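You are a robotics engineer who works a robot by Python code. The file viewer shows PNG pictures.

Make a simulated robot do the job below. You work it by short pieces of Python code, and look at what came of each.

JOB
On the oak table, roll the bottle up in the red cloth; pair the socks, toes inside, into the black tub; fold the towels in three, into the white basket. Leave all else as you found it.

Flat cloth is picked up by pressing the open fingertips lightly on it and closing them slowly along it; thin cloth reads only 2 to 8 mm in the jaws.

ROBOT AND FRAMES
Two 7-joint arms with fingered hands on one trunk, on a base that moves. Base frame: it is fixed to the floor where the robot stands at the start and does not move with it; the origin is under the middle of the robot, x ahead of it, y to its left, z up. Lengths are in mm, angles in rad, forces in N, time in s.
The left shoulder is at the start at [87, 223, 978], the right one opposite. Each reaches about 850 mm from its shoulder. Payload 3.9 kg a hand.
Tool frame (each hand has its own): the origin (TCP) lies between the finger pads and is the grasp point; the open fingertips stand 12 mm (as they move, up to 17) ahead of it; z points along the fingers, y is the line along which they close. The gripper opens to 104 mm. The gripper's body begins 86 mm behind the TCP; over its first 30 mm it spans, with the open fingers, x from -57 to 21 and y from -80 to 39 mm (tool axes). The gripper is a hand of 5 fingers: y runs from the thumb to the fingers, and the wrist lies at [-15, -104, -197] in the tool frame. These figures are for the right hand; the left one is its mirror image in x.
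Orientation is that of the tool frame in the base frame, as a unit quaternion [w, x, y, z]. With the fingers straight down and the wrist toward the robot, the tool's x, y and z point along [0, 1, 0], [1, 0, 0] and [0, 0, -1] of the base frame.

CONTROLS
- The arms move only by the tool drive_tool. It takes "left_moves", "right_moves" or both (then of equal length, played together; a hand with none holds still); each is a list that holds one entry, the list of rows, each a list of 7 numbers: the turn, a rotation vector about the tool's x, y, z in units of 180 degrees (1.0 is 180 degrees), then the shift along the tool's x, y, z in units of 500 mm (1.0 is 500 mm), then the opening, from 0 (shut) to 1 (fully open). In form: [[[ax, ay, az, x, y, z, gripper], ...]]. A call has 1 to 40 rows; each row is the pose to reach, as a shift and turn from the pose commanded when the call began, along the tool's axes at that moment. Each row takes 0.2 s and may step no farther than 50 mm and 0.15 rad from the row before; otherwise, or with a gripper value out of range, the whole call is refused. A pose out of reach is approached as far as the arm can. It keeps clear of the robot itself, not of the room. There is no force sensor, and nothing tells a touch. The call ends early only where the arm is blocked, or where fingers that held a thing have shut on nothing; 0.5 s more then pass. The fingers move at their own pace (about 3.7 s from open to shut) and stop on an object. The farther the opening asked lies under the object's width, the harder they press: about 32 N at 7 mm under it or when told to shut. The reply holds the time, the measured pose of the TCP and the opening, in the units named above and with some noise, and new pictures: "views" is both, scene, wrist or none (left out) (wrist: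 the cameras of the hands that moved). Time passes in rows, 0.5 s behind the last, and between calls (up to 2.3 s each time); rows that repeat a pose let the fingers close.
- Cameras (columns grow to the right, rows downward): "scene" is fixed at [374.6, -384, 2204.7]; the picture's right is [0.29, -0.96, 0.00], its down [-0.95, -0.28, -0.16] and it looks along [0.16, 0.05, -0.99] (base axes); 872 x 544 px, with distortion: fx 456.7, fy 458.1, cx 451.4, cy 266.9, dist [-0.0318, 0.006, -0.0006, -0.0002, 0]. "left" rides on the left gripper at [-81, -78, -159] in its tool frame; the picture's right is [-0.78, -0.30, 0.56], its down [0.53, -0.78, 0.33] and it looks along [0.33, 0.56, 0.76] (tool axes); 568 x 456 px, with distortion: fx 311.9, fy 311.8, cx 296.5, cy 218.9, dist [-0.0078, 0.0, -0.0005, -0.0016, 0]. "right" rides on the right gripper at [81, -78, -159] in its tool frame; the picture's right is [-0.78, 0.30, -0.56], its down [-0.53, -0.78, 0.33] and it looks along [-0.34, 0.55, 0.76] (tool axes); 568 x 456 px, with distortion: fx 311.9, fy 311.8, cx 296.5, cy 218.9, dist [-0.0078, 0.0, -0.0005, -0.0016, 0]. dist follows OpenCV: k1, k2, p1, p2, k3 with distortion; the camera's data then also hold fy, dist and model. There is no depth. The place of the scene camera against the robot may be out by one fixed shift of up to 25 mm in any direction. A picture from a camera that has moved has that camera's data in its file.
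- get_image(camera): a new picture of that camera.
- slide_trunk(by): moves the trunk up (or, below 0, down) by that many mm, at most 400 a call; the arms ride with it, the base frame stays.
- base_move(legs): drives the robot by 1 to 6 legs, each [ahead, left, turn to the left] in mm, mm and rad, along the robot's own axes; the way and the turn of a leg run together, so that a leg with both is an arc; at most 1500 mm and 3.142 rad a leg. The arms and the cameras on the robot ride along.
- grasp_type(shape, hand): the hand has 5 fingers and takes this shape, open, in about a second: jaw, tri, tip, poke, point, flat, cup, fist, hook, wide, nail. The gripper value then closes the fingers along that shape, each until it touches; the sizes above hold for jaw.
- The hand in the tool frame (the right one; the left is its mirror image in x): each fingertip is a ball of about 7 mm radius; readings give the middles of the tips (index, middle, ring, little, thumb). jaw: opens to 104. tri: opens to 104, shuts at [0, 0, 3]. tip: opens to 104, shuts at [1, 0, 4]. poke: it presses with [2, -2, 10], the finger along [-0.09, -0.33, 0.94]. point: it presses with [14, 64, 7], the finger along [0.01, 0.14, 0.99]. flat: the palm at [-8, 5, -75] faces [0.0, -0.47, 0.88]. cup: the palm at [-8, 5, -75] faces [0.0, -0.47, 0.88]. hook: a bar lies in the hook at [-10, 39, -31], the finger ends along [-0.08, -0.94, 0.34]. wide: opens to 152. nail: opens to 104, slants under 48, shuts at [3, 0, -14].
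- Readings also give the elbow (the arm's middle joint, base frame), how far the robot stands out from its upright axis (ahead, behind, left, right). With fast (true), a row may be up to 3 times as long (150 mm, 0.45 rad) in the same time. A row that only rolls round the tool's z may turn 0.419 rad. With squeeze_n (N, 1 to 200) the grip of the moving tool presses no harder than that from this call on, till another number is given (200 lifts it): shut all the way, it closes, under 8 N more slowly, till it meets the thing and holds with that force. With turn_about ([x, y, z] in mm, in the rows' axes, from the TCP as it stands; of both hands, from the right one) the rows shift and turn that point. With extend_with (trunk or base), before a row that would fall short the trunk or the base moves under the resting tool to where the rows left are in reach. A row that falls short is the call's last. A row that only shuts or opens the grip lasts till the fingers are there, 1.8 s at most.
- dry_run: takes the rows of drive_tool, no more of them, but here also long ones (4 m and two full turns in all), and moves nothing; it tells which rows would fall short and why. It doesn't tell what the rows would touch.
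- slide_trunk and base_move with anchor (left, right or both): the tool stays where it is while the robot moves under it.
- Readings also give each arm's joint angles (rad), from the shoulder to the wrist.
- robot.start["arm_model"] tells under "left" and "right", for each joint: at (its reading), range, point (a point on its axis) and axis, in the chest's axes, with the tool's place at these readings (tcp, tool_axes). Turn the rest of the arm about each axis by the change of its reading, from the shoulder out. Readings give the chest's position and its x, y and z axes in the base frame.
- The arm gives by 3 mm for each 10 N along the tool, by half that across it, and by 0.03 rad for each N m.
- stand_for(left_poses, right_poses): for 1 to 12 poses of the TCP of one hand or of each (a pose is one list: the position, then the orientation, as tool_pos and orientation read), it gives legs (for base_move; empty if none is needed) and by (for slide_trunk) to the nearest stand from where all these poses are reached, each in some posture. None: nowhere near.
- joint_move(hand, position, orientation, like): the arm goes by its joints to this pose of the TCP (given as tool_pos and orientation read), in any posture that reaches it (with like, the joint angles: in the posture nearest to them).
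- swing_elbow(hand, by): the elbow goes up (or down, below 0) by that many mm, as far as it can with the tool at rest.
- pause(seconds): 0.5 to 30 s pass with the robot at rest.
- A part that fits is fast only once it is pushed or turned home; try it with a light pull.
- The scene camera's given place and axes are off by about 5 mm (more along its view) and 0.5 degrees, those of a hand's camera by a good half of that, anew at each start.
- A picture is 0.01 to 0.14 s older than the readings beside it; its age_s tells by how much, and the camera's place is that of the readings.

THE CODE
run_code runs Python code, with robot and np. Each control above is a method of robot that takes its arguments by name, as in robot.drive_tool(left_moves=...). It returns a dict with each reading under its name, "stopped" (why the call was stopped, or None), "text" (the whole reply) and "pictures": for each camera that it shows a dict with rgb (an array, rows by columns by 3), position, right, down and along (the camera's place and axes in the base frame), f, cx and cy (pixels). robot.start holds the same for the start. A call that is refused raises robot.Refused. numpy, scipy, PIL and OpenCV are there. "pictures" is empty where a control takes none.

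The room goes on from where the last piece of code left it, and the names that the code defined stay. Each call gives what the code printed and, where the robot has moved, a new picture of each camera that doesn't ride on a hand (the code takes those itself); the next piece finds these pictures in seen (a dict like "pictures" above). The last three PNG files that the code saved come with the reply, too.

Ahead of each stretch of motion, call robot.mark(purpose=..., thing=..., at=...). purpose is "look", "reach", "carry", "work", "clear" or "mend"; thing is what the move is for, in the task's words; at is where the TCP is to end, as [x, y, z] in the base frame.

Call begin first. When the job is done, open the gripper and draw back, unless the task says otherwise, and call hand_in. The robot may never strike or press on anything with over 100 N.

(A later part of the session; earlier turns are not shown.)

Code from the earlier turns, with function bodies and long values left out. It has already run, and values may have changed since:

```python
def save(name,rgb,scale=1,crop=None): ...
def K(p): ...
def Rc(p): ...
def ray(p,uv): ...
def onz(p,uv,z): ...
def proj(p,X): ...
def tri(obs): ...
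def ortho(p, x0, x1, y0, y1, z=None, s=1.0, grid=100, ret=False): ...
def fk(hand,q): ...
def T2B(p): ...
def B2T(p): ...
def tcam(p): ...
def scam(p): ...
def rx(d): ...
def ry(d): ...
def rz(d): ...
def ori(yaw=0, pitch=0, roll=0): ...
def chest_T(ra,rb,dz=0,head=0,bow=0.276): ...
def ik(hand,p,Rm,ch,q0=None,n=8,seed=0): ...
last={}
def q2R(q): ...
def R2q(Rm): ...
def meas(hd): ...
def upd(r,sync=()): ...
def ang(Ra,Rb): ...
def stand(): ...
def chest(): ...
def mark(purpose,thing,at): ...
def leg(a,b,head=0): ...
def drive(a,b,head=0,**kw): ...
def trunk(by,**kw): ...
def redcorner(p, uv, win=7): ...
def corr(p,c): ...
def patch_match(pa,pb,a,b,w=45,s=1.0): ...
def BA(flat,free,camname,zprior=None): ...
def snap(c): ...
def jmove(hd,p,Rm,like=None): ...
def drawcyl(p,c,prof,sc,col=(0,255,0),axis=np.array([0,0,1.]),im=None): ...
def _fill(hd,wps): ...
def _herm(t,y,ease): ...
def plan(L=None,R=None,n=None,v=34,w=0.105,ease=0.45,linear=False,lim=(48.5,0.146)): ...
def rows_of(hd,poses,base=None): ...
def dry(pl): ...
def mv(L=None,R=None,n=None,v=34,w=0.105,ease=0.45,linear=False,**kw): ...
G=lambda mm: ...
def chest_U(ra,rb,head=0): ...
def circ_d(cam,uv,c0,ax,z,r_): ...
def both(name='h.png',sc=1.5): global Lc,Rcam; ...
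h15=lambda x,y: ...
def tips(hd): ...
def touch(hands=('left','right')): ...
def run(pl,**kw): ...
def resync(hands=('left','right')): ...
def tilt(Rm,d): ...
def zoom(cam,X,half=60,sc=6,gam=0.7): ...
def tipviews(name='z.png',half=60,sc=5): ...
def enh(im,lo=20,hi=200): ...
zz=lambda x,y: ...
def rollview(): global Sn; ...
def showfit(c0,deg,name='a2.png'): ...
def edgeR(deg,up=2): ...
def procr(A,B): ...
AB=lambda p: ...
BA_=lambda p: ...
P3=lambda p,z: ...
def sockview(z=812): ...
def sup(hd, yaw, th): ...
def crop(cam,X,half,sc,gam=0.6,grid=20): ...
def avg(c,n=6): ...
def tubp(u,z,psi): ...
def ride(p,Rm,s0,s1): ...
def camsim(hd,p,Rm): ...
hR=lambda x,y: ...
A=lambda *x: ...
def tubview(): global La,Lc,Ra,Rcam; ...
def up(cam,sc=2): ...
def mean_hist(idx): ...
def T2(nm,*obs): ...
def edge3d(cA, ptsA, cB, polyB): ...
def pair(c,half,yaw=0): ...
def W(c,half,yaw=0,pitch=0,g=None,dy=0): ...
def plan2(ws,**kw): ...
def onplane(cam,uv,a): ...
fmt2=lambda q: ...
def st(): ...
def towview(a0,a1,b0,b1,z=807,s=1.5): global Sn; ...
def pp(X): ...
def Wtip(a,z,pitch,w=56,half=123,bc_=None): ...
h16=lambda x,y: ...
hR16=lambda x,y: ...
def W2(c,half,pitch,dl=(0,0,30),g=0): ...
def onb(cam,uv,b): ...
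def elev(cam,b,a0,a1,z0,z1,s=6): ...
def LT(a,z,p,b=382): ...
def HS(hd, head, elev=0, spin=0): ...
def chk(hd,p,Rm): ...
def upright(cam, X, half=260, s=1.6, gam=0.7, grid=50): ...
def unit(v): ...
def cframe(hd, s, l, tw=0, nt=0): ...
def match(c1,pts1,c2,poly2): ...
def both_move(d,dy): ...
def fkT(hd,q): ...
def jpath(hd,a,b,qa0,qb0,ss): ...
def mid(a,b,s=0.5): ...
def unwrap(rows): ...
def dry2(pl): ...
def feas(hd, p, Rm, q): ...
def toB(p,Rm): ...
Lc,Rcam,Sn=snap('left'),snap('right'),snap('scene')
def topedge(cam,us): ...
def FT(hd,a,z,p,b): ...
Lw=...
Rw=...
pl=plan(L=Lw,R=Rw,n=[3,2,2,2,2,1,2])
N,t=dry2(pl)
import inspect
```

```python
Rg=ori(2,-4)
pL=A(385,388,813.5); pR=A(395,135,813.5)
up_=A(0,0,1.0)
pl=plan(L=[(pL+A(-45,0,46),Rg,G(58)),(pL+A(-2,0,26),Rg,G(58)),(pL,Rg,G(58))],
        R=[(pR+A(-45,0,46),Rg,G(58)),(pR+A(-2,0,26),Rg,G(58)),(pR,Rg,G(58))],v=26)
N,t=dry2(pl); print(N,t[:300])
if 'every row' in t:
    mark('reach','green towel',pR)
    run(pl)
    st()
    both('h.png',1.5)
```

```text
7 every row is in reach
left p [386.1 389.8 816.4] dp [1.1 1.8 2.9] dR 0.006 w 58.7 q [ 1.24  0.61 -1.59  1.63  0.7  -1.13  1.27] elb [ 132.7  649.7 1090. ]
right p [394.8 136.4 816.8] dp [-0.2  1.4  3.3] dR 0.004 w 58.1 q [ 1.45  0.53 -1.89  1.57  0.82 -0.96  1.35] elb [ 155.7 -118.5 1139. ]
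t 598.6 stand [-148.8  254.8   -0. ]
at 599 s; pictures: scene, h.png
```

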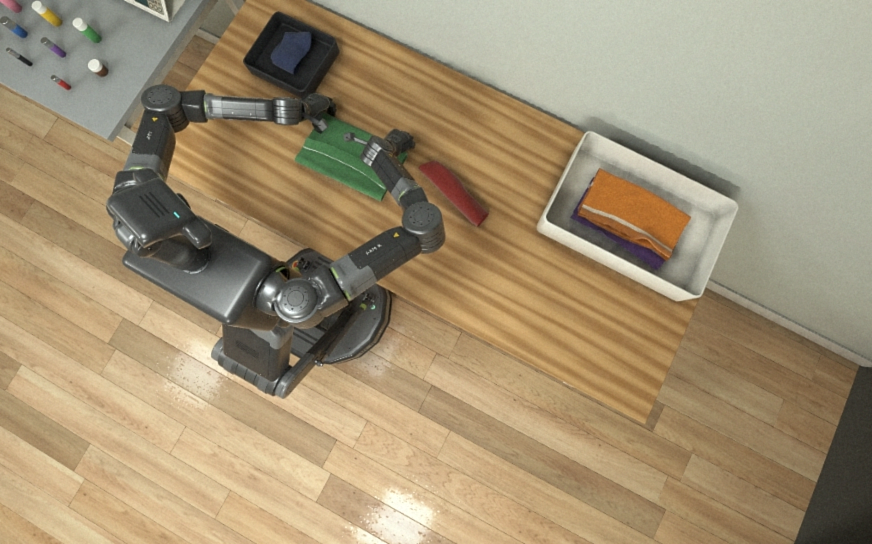

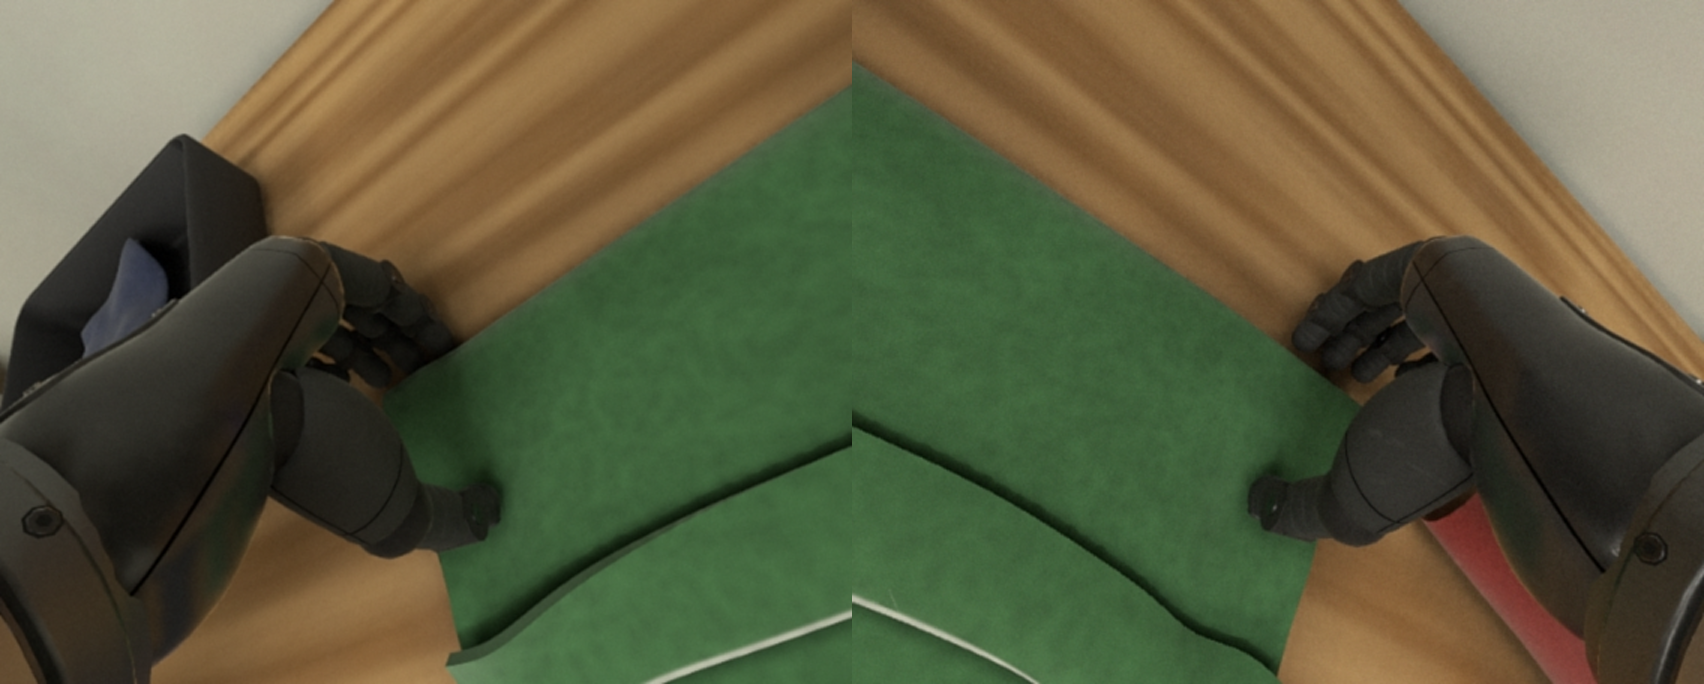

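```python
mark('reach','green towel',pR)
mv(L=[(pL,None,G(6)),(None,None,0)],R=[(pR,None,G(6)),(None,None,0)],n=[14,1],linear=True)
st()
both('h.png',1.5)
```

```text
left p [386.3 387.8 817. ] dp [ 1.3 -0.2  3.5] dR 0.009 w 11.1 q [ 1.24  0.61 -1.59  1.63  0.7  -1.13  1.28] elb [ 132.9  648.7 1089. ]
right p [395.7 137.4 817.3] dp [0.7 2.4 3.8] dR 0.007 w 9.2 q [ 1.45  0.53 -1.89  1.57  0.83 -0.96  1.34] elb [ 155.7 -118.5 1139. ]
t 605.2 stand [-148.8  254.8   -0. ]
at 605 s; pictures: scene, h.png
```

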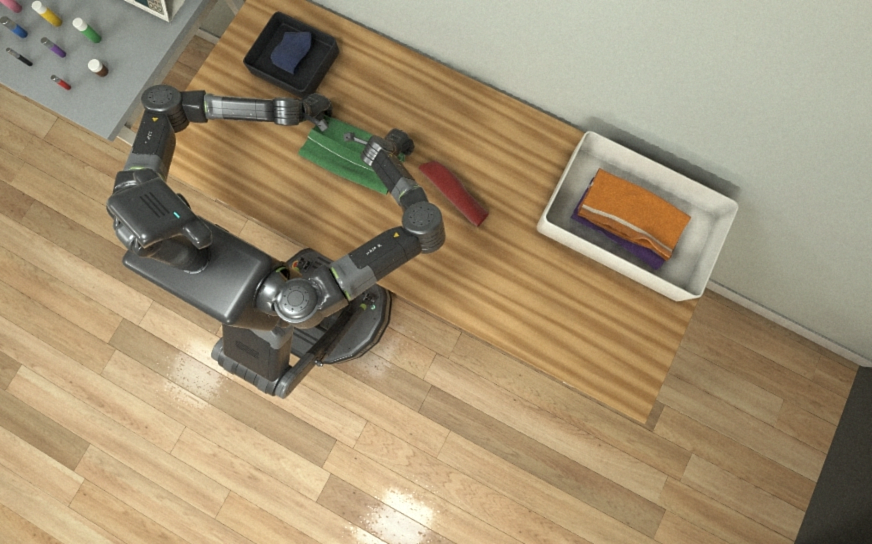

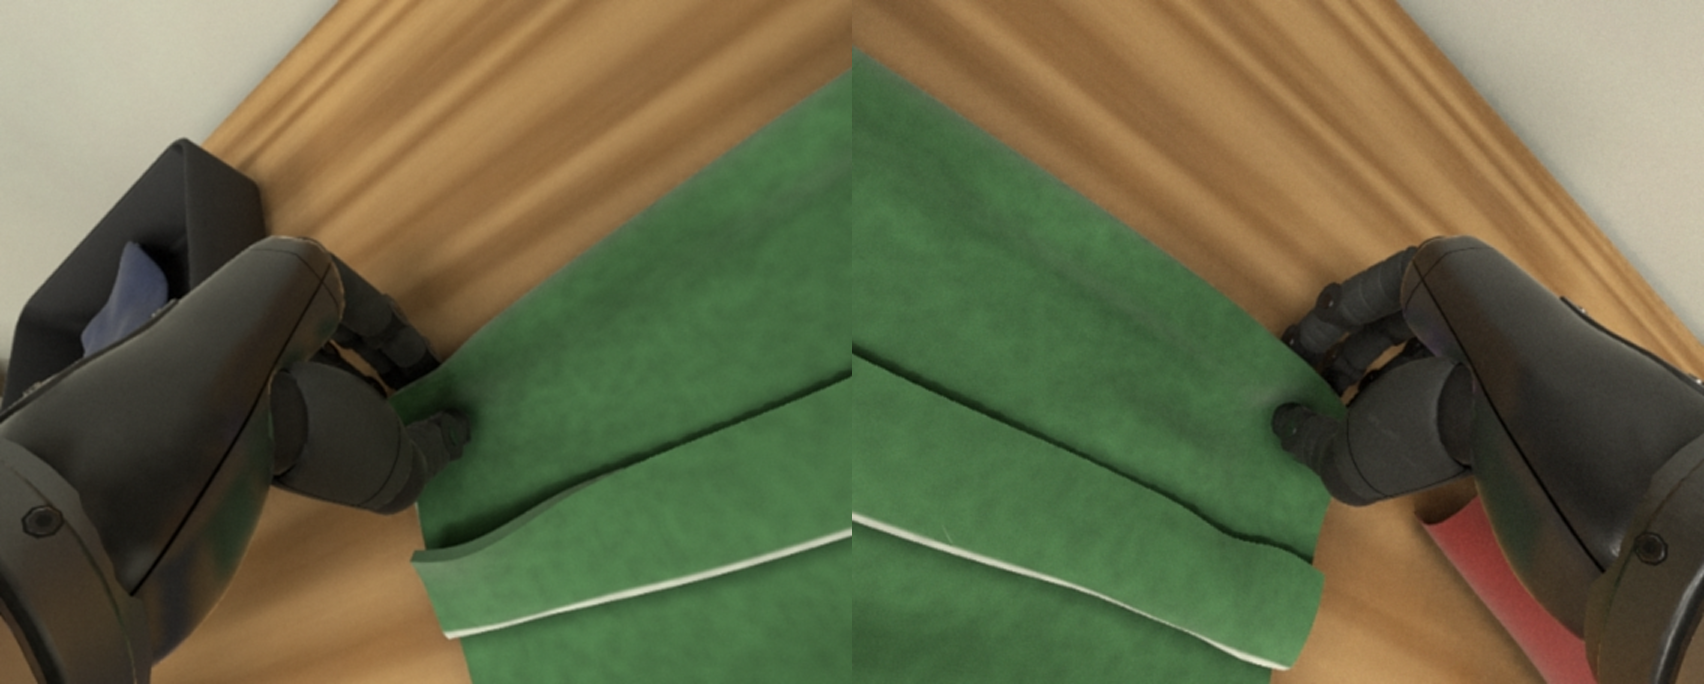

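```python
ws=[W((384,261.5,860),126.5,2,-2,0),W((378,260,950),126,1,3,0),W((395,258,1050),125.5,0,9,0),W((440,257,1120),125,0,13,0)]
print(ws[0])
pl=plan2(ws,v=24)
N,t=dry2(pl); print(N,t[:300])
```

```text
((array([379.6, 387.9, 860. ]), array([[-0.,  1., -0.],
       [ 1.,  0., -0.],
       [ 0., -0., -1.]]), 0), (array([388.4, 135.1, 860. ]), array([[-0.,  1., -0.],
       [ 1.,  0., -0.],
       [ 0., -0., -1.]]), 0))
15 every row is in reach
at 605 s; pictures: scene
```

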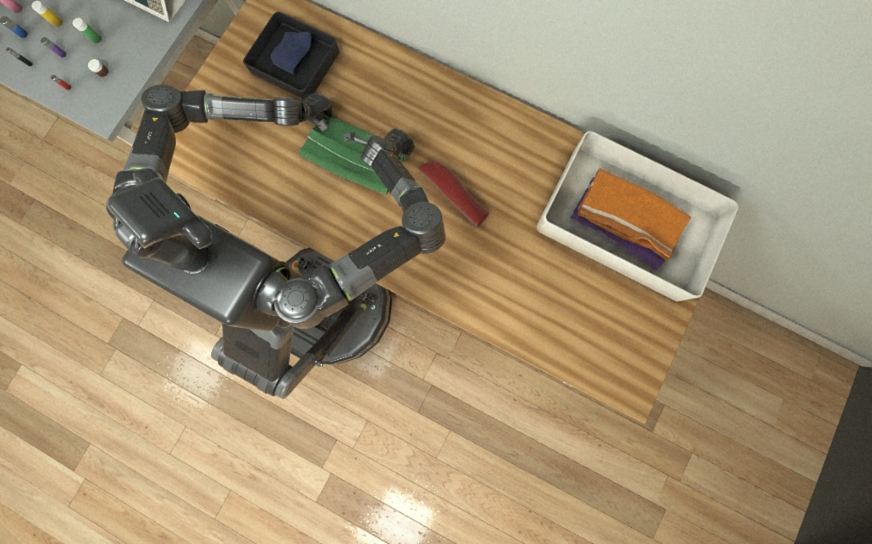

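```python
ws=[W((384,261.5,860),126.5,2,-2,0),W((378,260,940),126,1,3,0),W((385,258,1010),125.5,0,7,0)]
pl=plan2(ws,v=24)
N,t=dry2(pl); print(N,t[:300])
mark('carry','green towel',(385,132,1010))
run(pl)
st()
both('h.png',1.5)
im=crop(snap('scene'),A(380,260,930),75,7)
print(type(im))
```

```text
9 every row is in reach
left p [ 385.5  385.5 1010.3] dp [0.5 2.  0.3] dR 0.006 w 7.0 q [ 1.54  0.71 -1.47  1.93  0.82 -1.39  1.26] elb [ 132.8  676.2 1172. ]
right p [ 384.6  134.4 1009.7] dp [-0.4  1.9 -0.3] dR 0.009 w 4.9 q [ 1.78  0.66 -1.76  1.91  0.92 -1.24  1.4 ] elb [ 134.2 -155.3 1230. ]
t 608.3 stand [-148.8  254.8   -0. ]
<class 'tuple'>
at 610 s; pictures: scene, h.png
```

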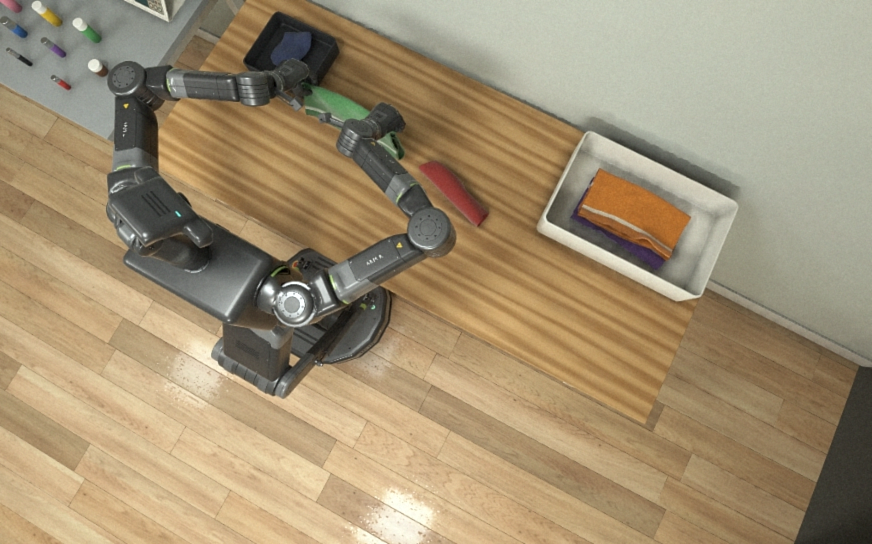

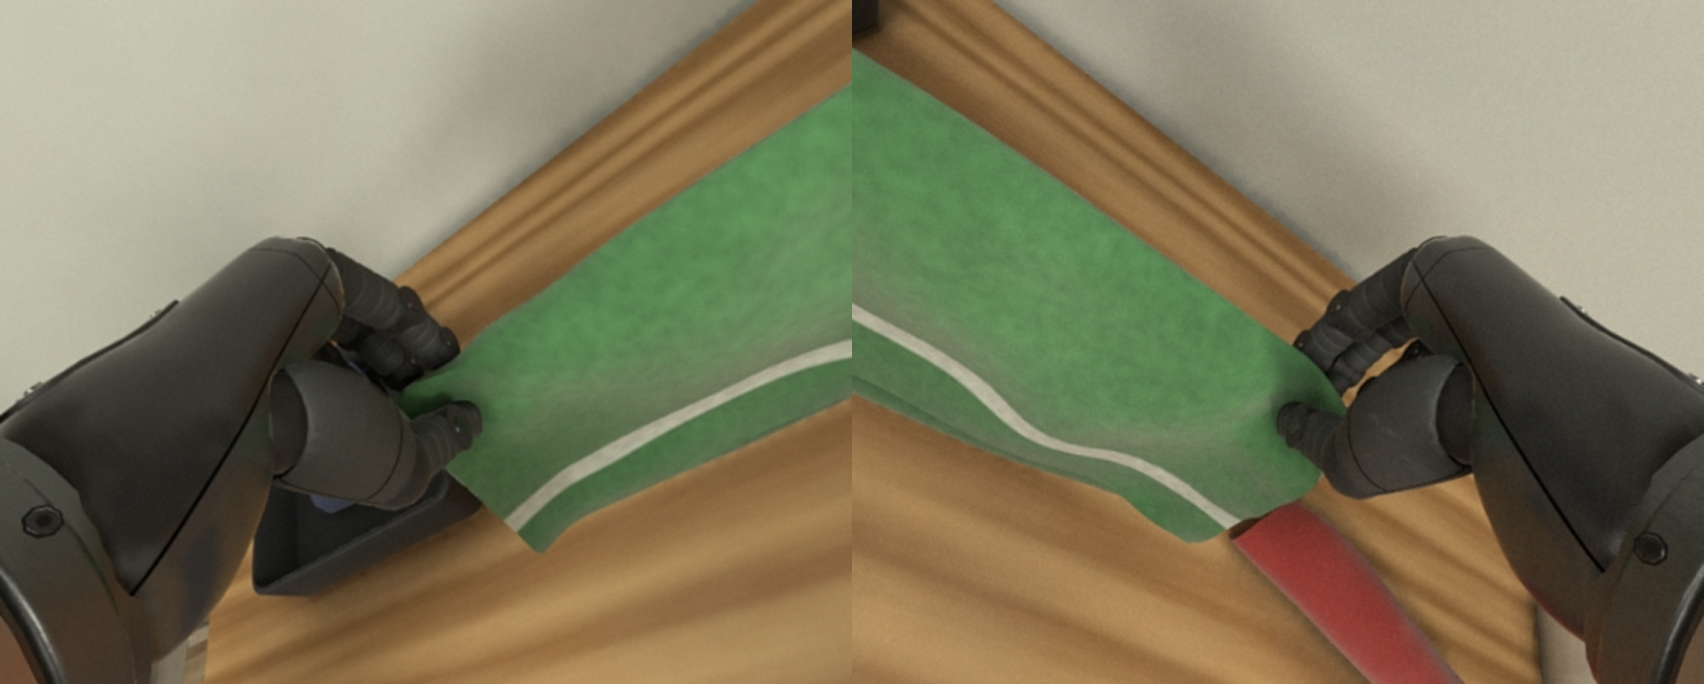

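```python
from PIL import Image
S=avg('scene',8)
print(type(S), S.keys() if isinstance(S,dict) else None)
rgb=np.asarray(S['rgb']).astype(np.float32)
c=rgb[60:200,270:440]
c=(255*(np.clip(c,0,255)/255)**0.7).astype(np.uint8)
Image.fromarray(c).resize((170*8,140*8),Image.BICUBIC).save('s.png')
for nm in ('left','right'):
    C=avg(nm,6)
    r=np.asarray(C['rgb']).astype(np.float32)
    r=(255*(np.clip(r,0,255)/255)**0.8).astype(np.uint8)
    r=r[130:420,230:568] if nm=='left' else r[130:420,0:338]
    Image.fromarray(r).resize((338*4,290*4),Image.BICUBIC).save(nm[0]+'.png')
```

```text
<class 'dict'> dict_keys(['position', 'right', 'down', 'along', 'f', 'cx', 'cy', 'fy', 'dist', 'model', 'age_s', 'rgb', 'raw', 'cam'])
at 611 s; pictures: s.png, l.png, r.png
```

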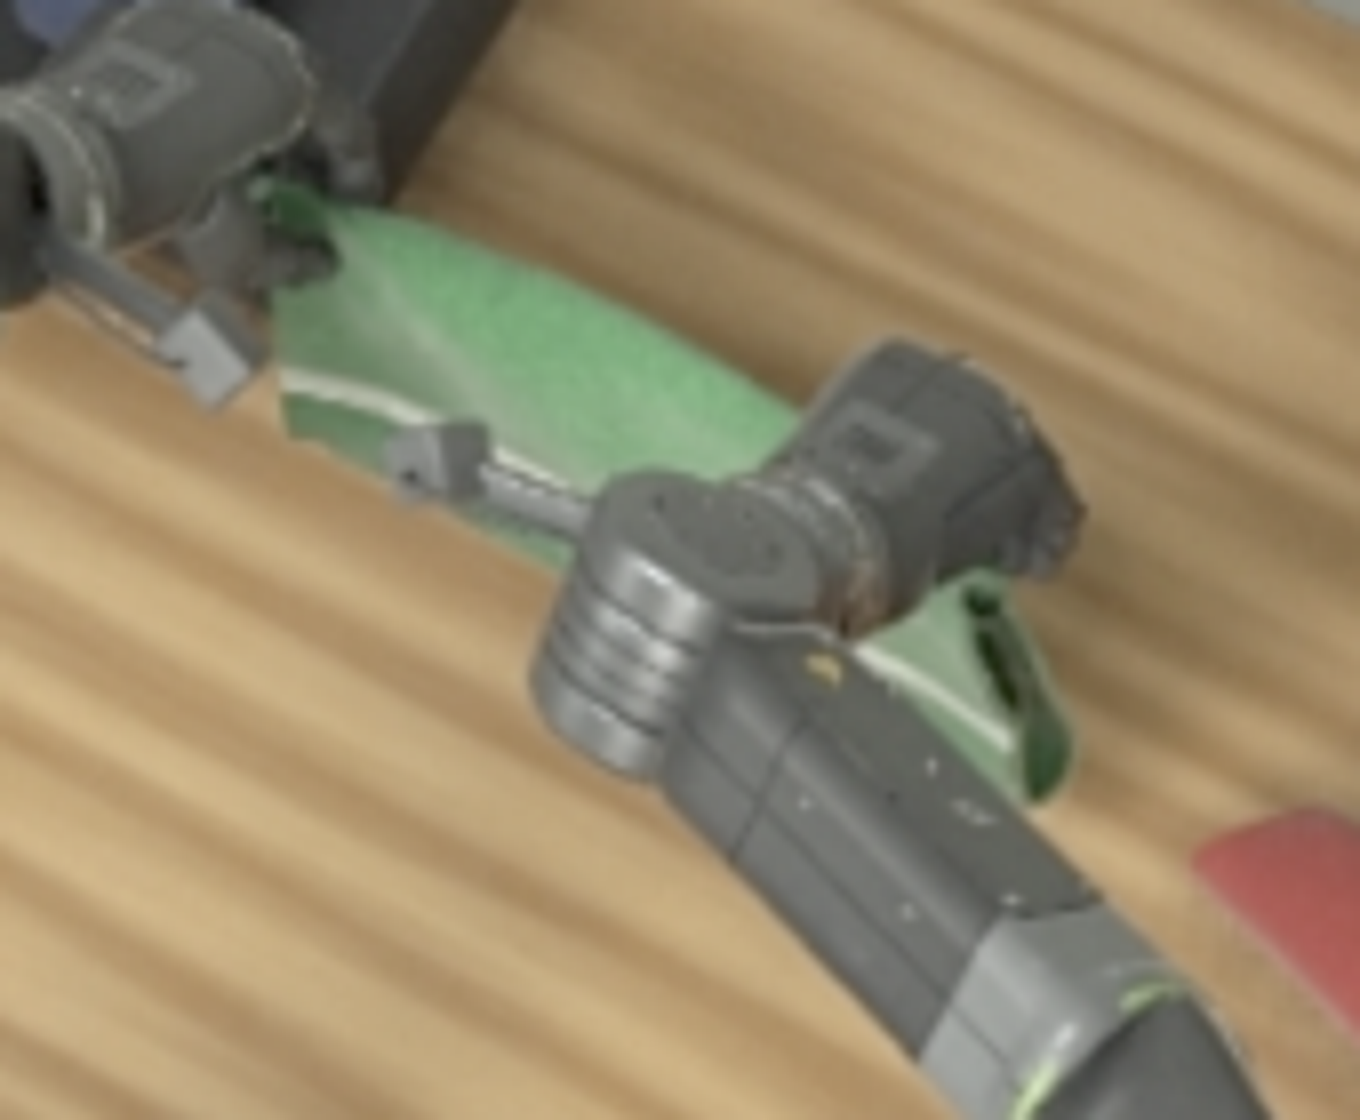

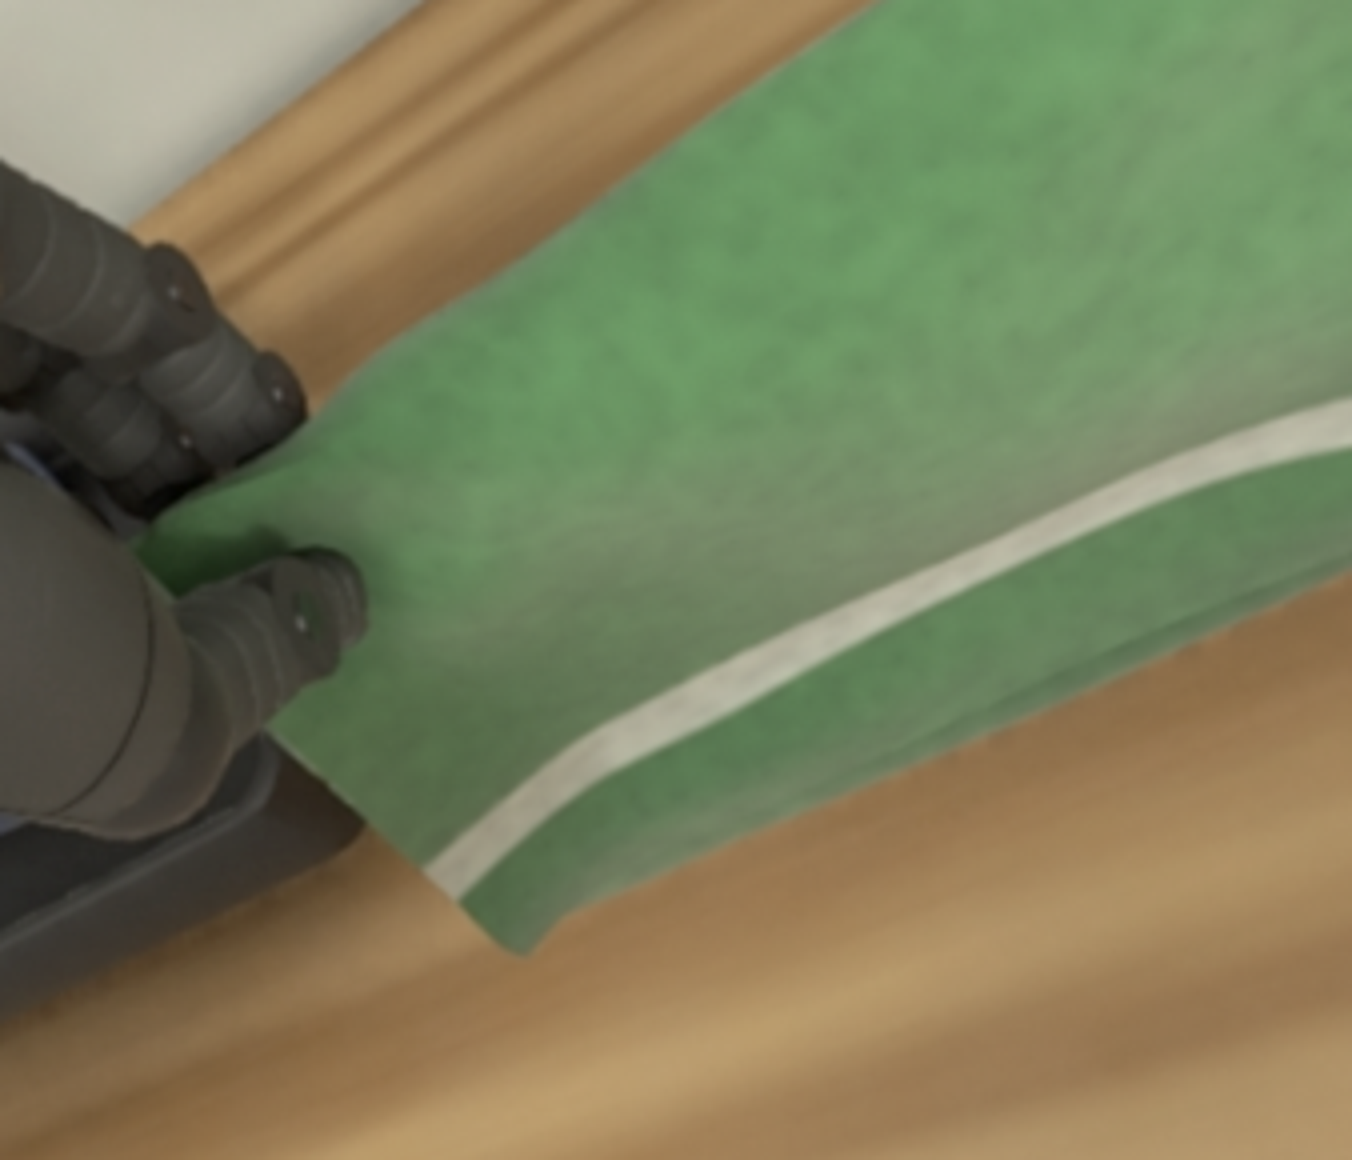

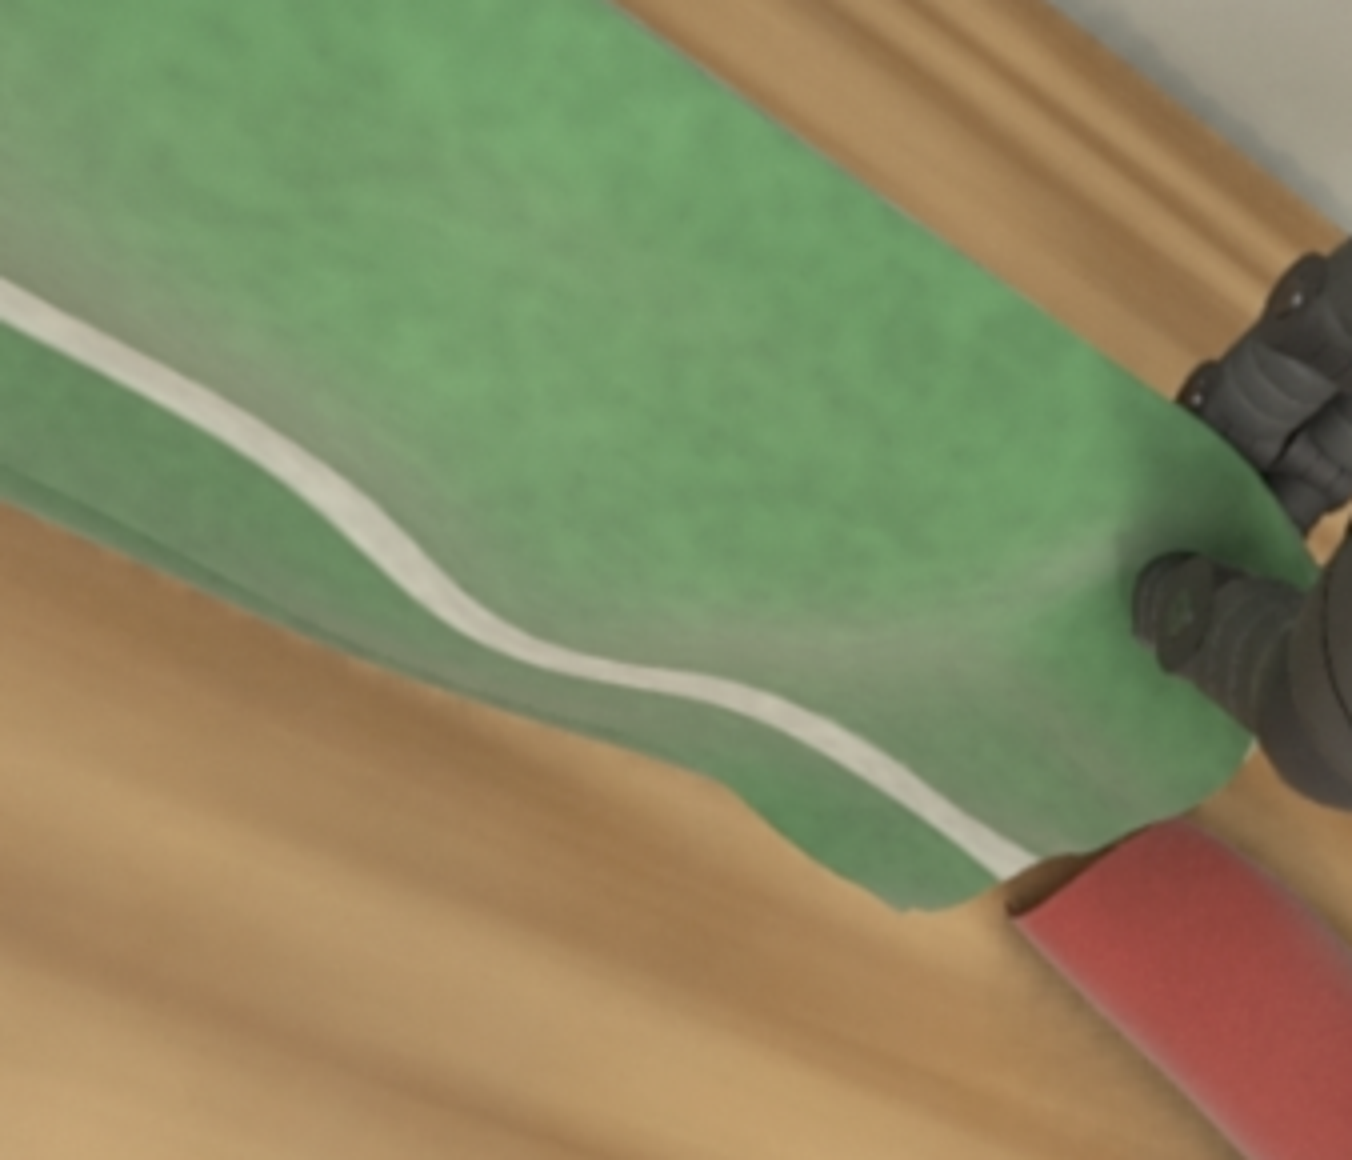

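```python
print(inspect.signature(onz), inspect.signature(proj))
for uv in [(400,160),(404,153),(393,132),(306,114),(303,83)]:
    print(uv,[ (z,np.round(onz(S,uv[0],uv[1],z),0)[:2].tolist()) for z in (800,830,860,900,1010)])
st()
print([ (k,type(v)) for k,v in last.items()] if isinstance(last,dict) else type(last))
```

```text
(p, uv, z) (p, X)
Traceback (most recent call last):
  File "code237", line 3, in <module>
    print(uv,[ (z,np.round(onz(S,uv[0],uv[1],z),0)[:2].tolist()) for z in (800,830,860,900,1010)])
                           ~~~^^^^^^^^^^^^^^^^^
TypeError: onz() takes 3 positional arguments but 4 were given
at 611 s; pictures: none, as the robot has not moved
```

```python
for uv in [(400,160),(404,153),(393,132),(306,114),(303,83)]:
    print(uv,[ (z,np.round(onz(S,uv,z),0)[:2].tolist()) for z in (800,830,860,900,1010)])
st()
print([ (k,type(v).__name__) for k,v in last.items()] if isinstance(last,dict) else type(last))
r=robot.get_image(camera='left'); print(r['text'][:900])
```

```text
(400, 160) [(800, [386.0, 117.0]), (830, [377.0, 108.0]), (860, [367.0, 99.0]), (900, [355.0, 87.0]), (1010, [320.0, 54.0])]
(404, 153) [(800, [413.0, 117.0]), (830, [403.0, 108.0]), (860, [393.0, 99.0]), (900, [380.0, 87.0]), (1010, [343.0, 54.0])]
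(393, 132) [(800, [460.0, 184.0]), (830, [449.0, 174.0]), (860, [438.0, 164.0]), (900, [423.0, 150.0]), (1010, [383.0, 111.0])]
(306, 114) [(800, [382.0, 471.0]), (830, [373.0, 454.0]), (860, [363.0, 438.0]), (900, [351.0, 416.0]), (1010, [316.0, 355.0])]
(303, 83) [(800, [473.0, 538.0]), (830, [462.0, 520.0]), (860, [451.0, 502.0]), (900, [436.0, 478.0]), (1010, [394.0, 412.0])]
left p [ 385.5  385.5 1010.3] dp [0.5 2.  0.3] dR 0.006 w 7.0 q [ 1.54  0.71 -1.47  1.93  0.82 -1.39  1.26] elb [ 132.8  676.2 1172. ]
right p [ 384.6  134.4 1009.7] dp [-0.4  1.9 -0.3] dR 0.009 w 4.9 q [ 1.78  0.66 -1.76  1.91  0.92 -1.24  1.4 ] elb [ 134.2 -155.3 1230. ]
t 608.3 stand [-148.8  254.8   -0. ]
[('stopped', 'NoneType'), ('text', 'str'), ('time', 'float'), ('left_tool_pos', 'list'), ('left_orientation', 'list'), ('left_gripper_width', 'float'), ('left_shape', 'str'), ('left_fingertips', 'list'), ('left_joint angles', 'list'), ('left_elbow', 'list'), ('right_tool_pos', 'list'), ('right_orientation', 'list'), ('right_gripper_width', 'float'), ('right_shape', 'str'), ('right_fingertips', 'list'), ('right_joint angles', 'list'), ('right_elbow', 'list'), ('trunk travel left (down, up)', 'list'), ('robot x, y, heading', 'list'), ('stands out', 'list'), ('chest position', 'list'), ('chest axes', 'list'), ('pictures', 'dict'), ('arm_model', 'dict'), ("right joints allow a turn about the tool's z of", 'list'), ("left joints allow a turn about the tool's z of", 'list')]
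taken
at 611 s; pictures: none, as the robot has not moved
```

```python
ws=[W((425,257,1080),125.5,0,10,0),W((465,255,1125),125.5,0,13,0)]
pl=plan2(ws,v=22)
N,t=dry2(pl); print(N,t[:200])
if 'every row' in t:
    mark('carry','green towel',(475,-724,1125))
    r=run(pl)
    st()
    if last['left_gripper_width']>4.0 and last['right_gripper_width']>3.0:
        r=drive(-137,-600)
        print(r['stopped'] if isinstance(r,dict) else r)
        st()
    both('h.png',1.5)
```

```text
7 every row is in reach
left p [ 465.2  383.1 1125.5] dp [0.2 2.6 0.5] dR 0.004 w 6.8 q [ 1.7   0.59 -1.38  1.61  0.91 -1.35  1.04] elb [ 152.5  642.3 1222. ]
right p [ 465.   131.7 1124.6] dp [-0.   2.2 -0.4] dR 0.001 w 4.8 q [ 1.89  0.57 -1.66  1.6   1.04 -1.2   1.15] elb [ 141.7 -130.4 1271. ]
t 613.0 stand [-148.8  254.8   -0. ]
None
left p [ 477.1 -464.1 1124.9] dp [0. 0. 0.] dR 0.000 w 6.8 q [ 1.7   0.59 -1.38  1.61  0.91 -1.35  1.04] elb [ 162.5 -207.8 1222. ]
right p [ 478.7 -714.9 1124.8] dp [0. 0. 0.] dR 0.000 w 4.8 q [ 1.89  0.57 -1.66  1.6   1.04 -1.2   1.15] elb [ 156.6 -979.5 1271. ]
t 618.0 stand [-137.8 -596.3    0. ]
at 618 s; pictures: scene, h.png
```

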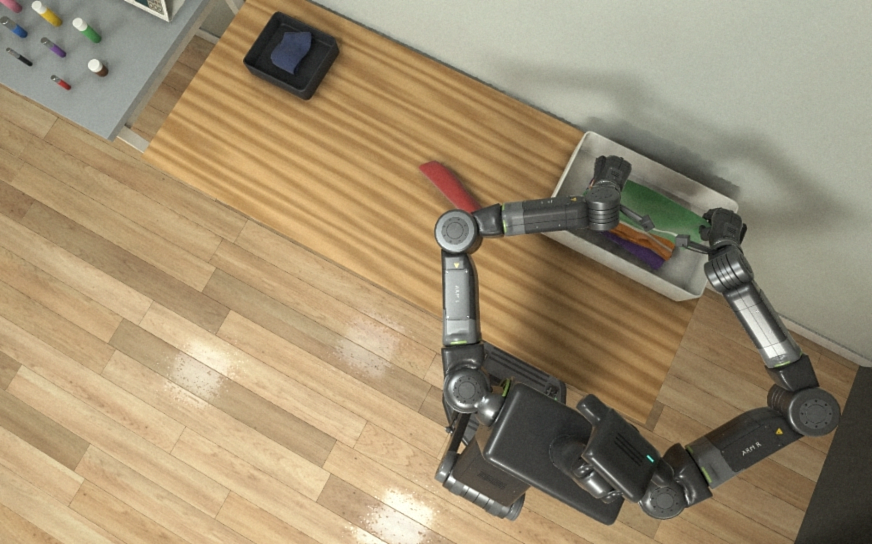

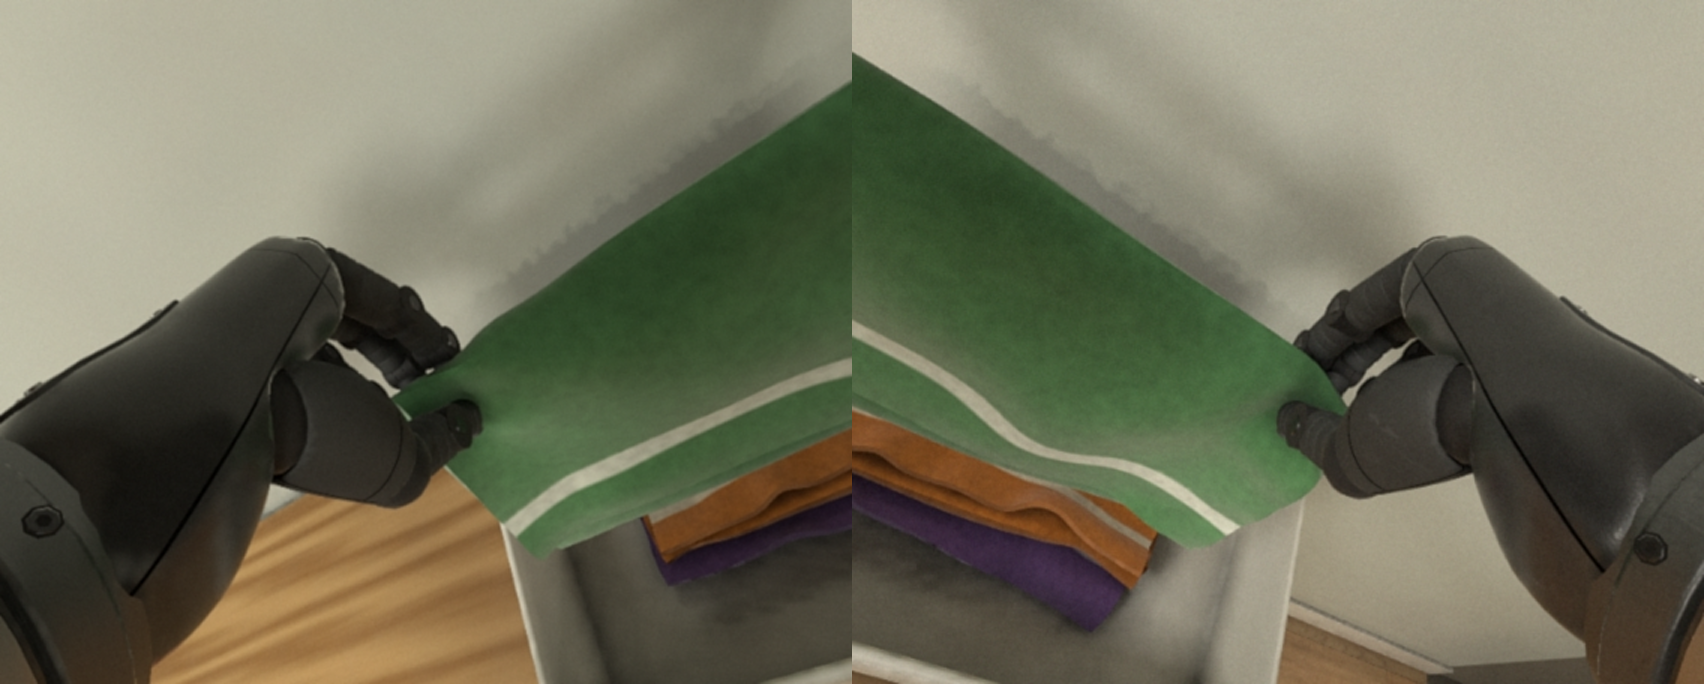

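```python
for nm,C,uv,zs in [('orangeL',Lc,(440,373),(825,835)),('orangeR',Rcam,(192,392),(825,835)),('purpleL',Lc,(445,389),(812,820)),('purpleR',Rcam,(160,421),(812,820)),
                   ('greenL',Lc,(360,371),(960,975,990)),('greenR',Rcam,(232,365),(960,975,990)),('green midL',Lc,(560,276),(960,975,990)),('green midR',Rcam,(5,275),(960,975,990))]:
    print(nm,[(z,np.round(onz(C,uv,z),0)[:2].tolist()) for z in zs])
S=avg('scene',6)
rgb=np.asarray(S['rgb']).astype(np.float32)
c=rgb[120:310,540:760]
c=(255*(np.clip(c,0,255)/255)**0.8).astype(np.uint8)
Image.fromarray(c).resize((220*6,190*6),Image.BICUBIC).save('s.png')
```

```text
orangeL [(825, [478.0, -455.0]), (835, [475.0, -457.0])]
orangeR [(825, [475.0, -780.0]), (835, [473.0, -776.0])]
purpleL [(812, [463.0, -449.0]), (820, [462.0, -451.0])]
purpleR [(812, [438.0, -759.0]), (820, [436.0, -757.0])]
greenL [(960, [470.0, -412.0]), (975, [464.0, -418.0]), (990, [459.0, -425.0])]
greenR [(960, [475.0, -764.0]), (975, [470.0, -757.0]), (990, [464.0, -751.0])]
green midL [(960, [476.0, -602.0]), (975, [470.0, -599.0]), (990, [465.0, -596.0])]
green midR [(960, [466.0, -561.0]), (975, [461.0, -565.0]), (990, [456.0, -569.0])]
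at 618 s; pictures: s.png
```

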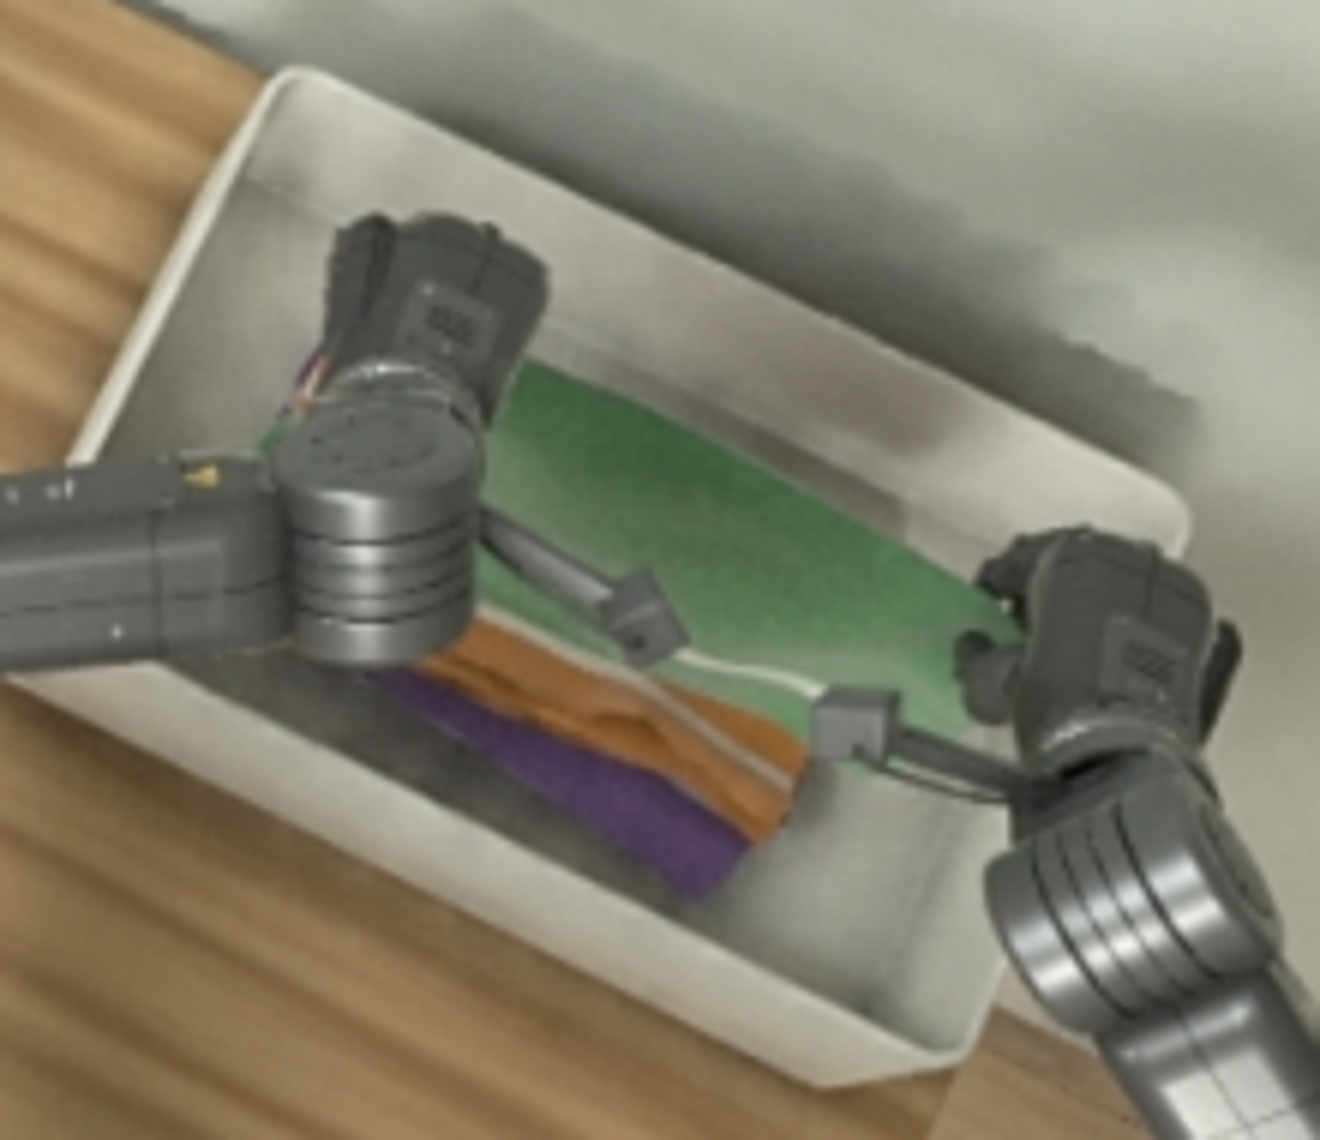

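```python
bc=-615
ws1=[W((488,bc+4,1070),125.5,0,12,0),W((495,bc,1003),125.5,0,10,0),W((517,bc,980),125.5,0,10,0),W((546,bc,955),125.5,0,10,0)]
ws2=[W((584,bc,912),125.5,0,11,0),W((610,bc,866),125.5,0,12,0)]
pl=plan2(ws1+ws2,v=16)
N,t=dry2(pl); print(N,t[:400])
if 'every row' in t:
    mark('carry','green towel',(546,bc-125,955))
    pl=plan2(ws1,v=17)
    run(pl); st()
    both('h.png',1.5)
```

```text
22 every row is in reach
left p [ 546.4 -489.8  954.9] dp [ 0.4 -0.3 -0.1] dR 0.005 w 6.6 q [ 1.44  0.4  -1.49  1.23  0.74 -1.03  1.04] elb [ 186.7 -265.3 1143. ]
right p [ 546.  -740.9  955.4] dp [-0.  -0.4  0.4] dR 0.003 w 4.8 q [ 1.59  0.48 -1.75  1.27  0.89 -0.89  1.11] elb [ 181.2 -953.5 1186. ]
t 622.0 stand [-137.8 -596.3    0. ]
at 622 s; pictures: scene, h.png
```

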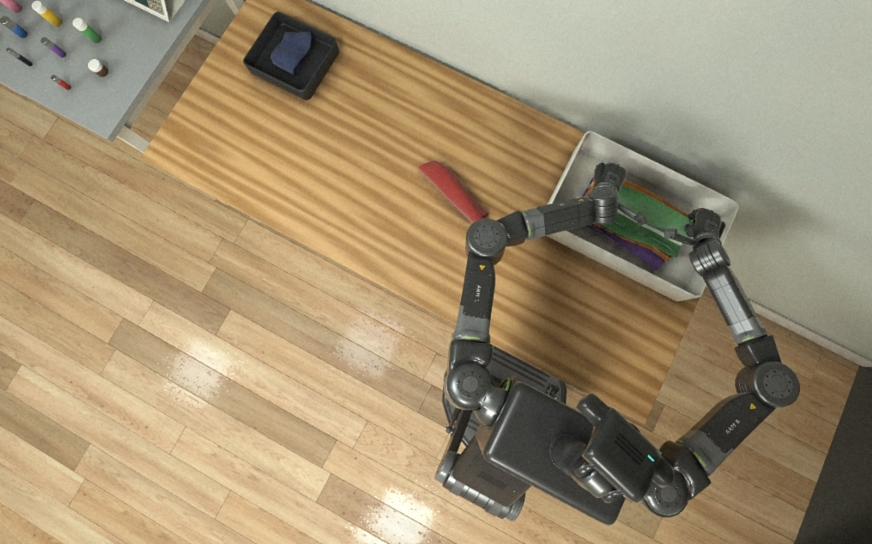

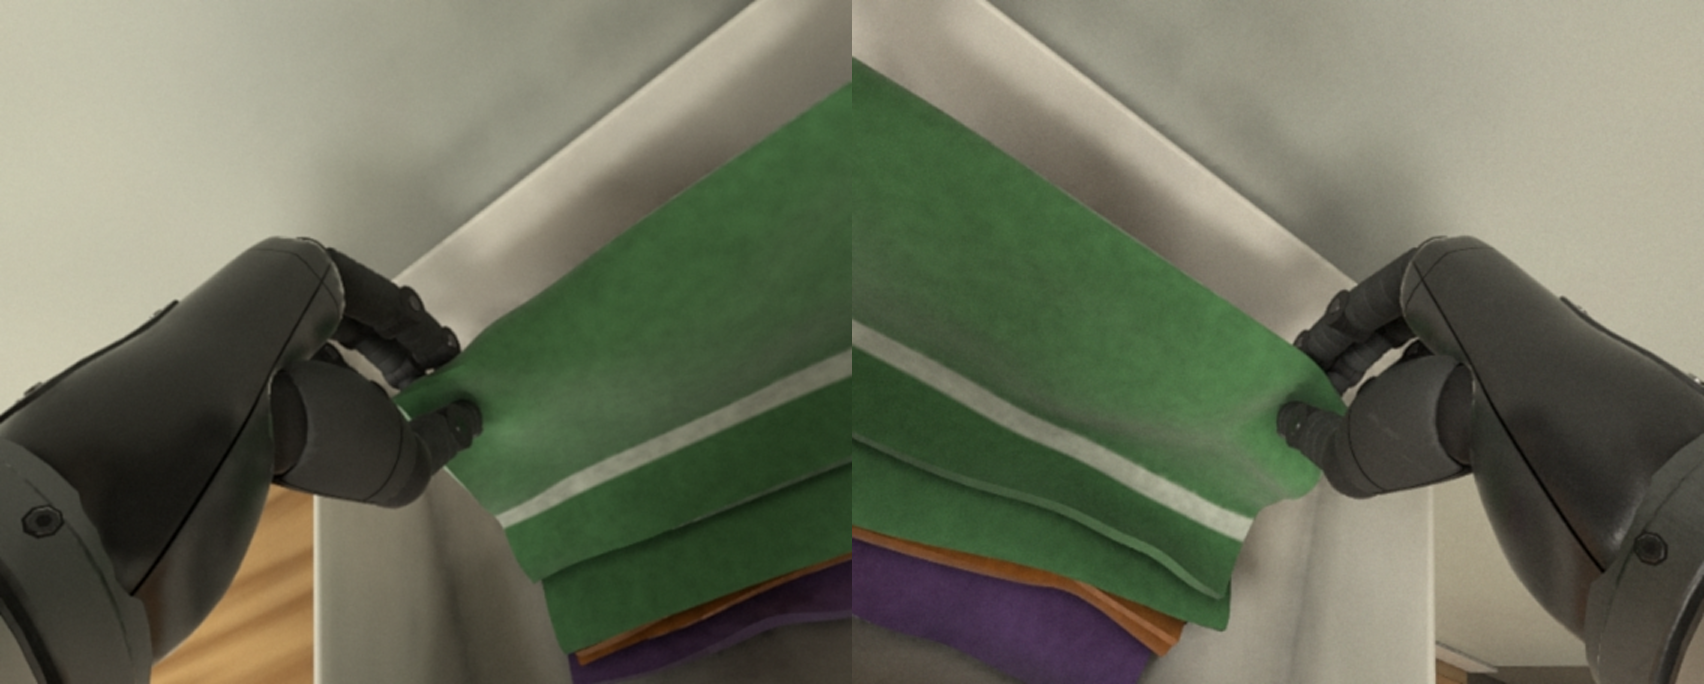

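```python
for nm,C,uv,zs in [('g nearL',Lc,(563/1.5,653/1.5),(835,845)),('g nearL mid',Lc,(845/1.5,542/1.5),(835,845)),('g nearR',Rcam,((1226-852)/1.5,630/1.5),(835,845)),('g nearR mid',Rcam,(3,527/1.5),(835,845)),
                   ('hemL',Lc,(535/1.5,582/1.5),(845,860,875)),('hemR',Rcam,((1220-852)/1.5,598/1.5),(845,860,875)),('orangeL',Lc,(583/1.5,665/1.5),(825,835)),('orangeR',Rcam,((1170-852)/1.5,655/1.5),(825,835))]:
    print(nm,[(z,np.round(onz(C,uv,z),0)[:2].tolist()) for z in zs])
```

```text
g nearL [(835, [473.0, -452.0]), (845, [472.0, -457.0])]
g nearL mid [(835, [476.0, -588.0]), (845, [475.0, -587.0])]
g nearR [(835, [488.0, -800.0]), (845, [486.0, -795.0])]
g nearR mid [(835, [475.0, -626.0]), (845, [473.0, -627.0])]
hemL [(845, [505.0, -453.0]), (860, [501.0, -460.0]), (875, [497.0, -467.0])]
hemR [(845, [498.0, -787.0]), (860, [495.0, -779.0]), (875, [491.0, -772.0])]
orangeL [(825, [467.0, -456.0]), (835, [466.0, -461.0])]
orangeR [(825, [470.0, -778.0]), (835, [469.0, -773.0])]
at 622 s; pictures: none, as the robot has not moved
```

```python
ws2=[W((586,bc,912),125.5,0,11,0),W((615,bc,866),125.5,0,12,0)]
pl=plan2(ws2,v=16)
N,t=dry2(pl); print(N,t[:400])
if 'every row' in t:
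    mark('carry','green towel',(615,bc-125,866))
    run(pl); st()
    towview(400,720,-870,-360,z=850,s=1.2)
```

```text
8 every row is in reach
left p [ 615.3 -489.   866.6] dp [0.3 0.5 0.6] dR 0.003 w 6.6 q [ 1.33  0.11 -1.5   0.57  0.79 -0.65  0.82] elb [ 197. -357. 1105.]
right p [ 614.8 -740.6  866.8] dp [-0.2 -0.1  0.8] dR 0.004 w 4.8 q [ 1.39  0.21 -1.72  0.66  0.94 -0.59  0.89] elb [ 199.3 -866.6 1123. ]
t 625.1 stand [-137.8 -596.3    0. ]
at 625 s; pictures: scene, h.png, o.png
```

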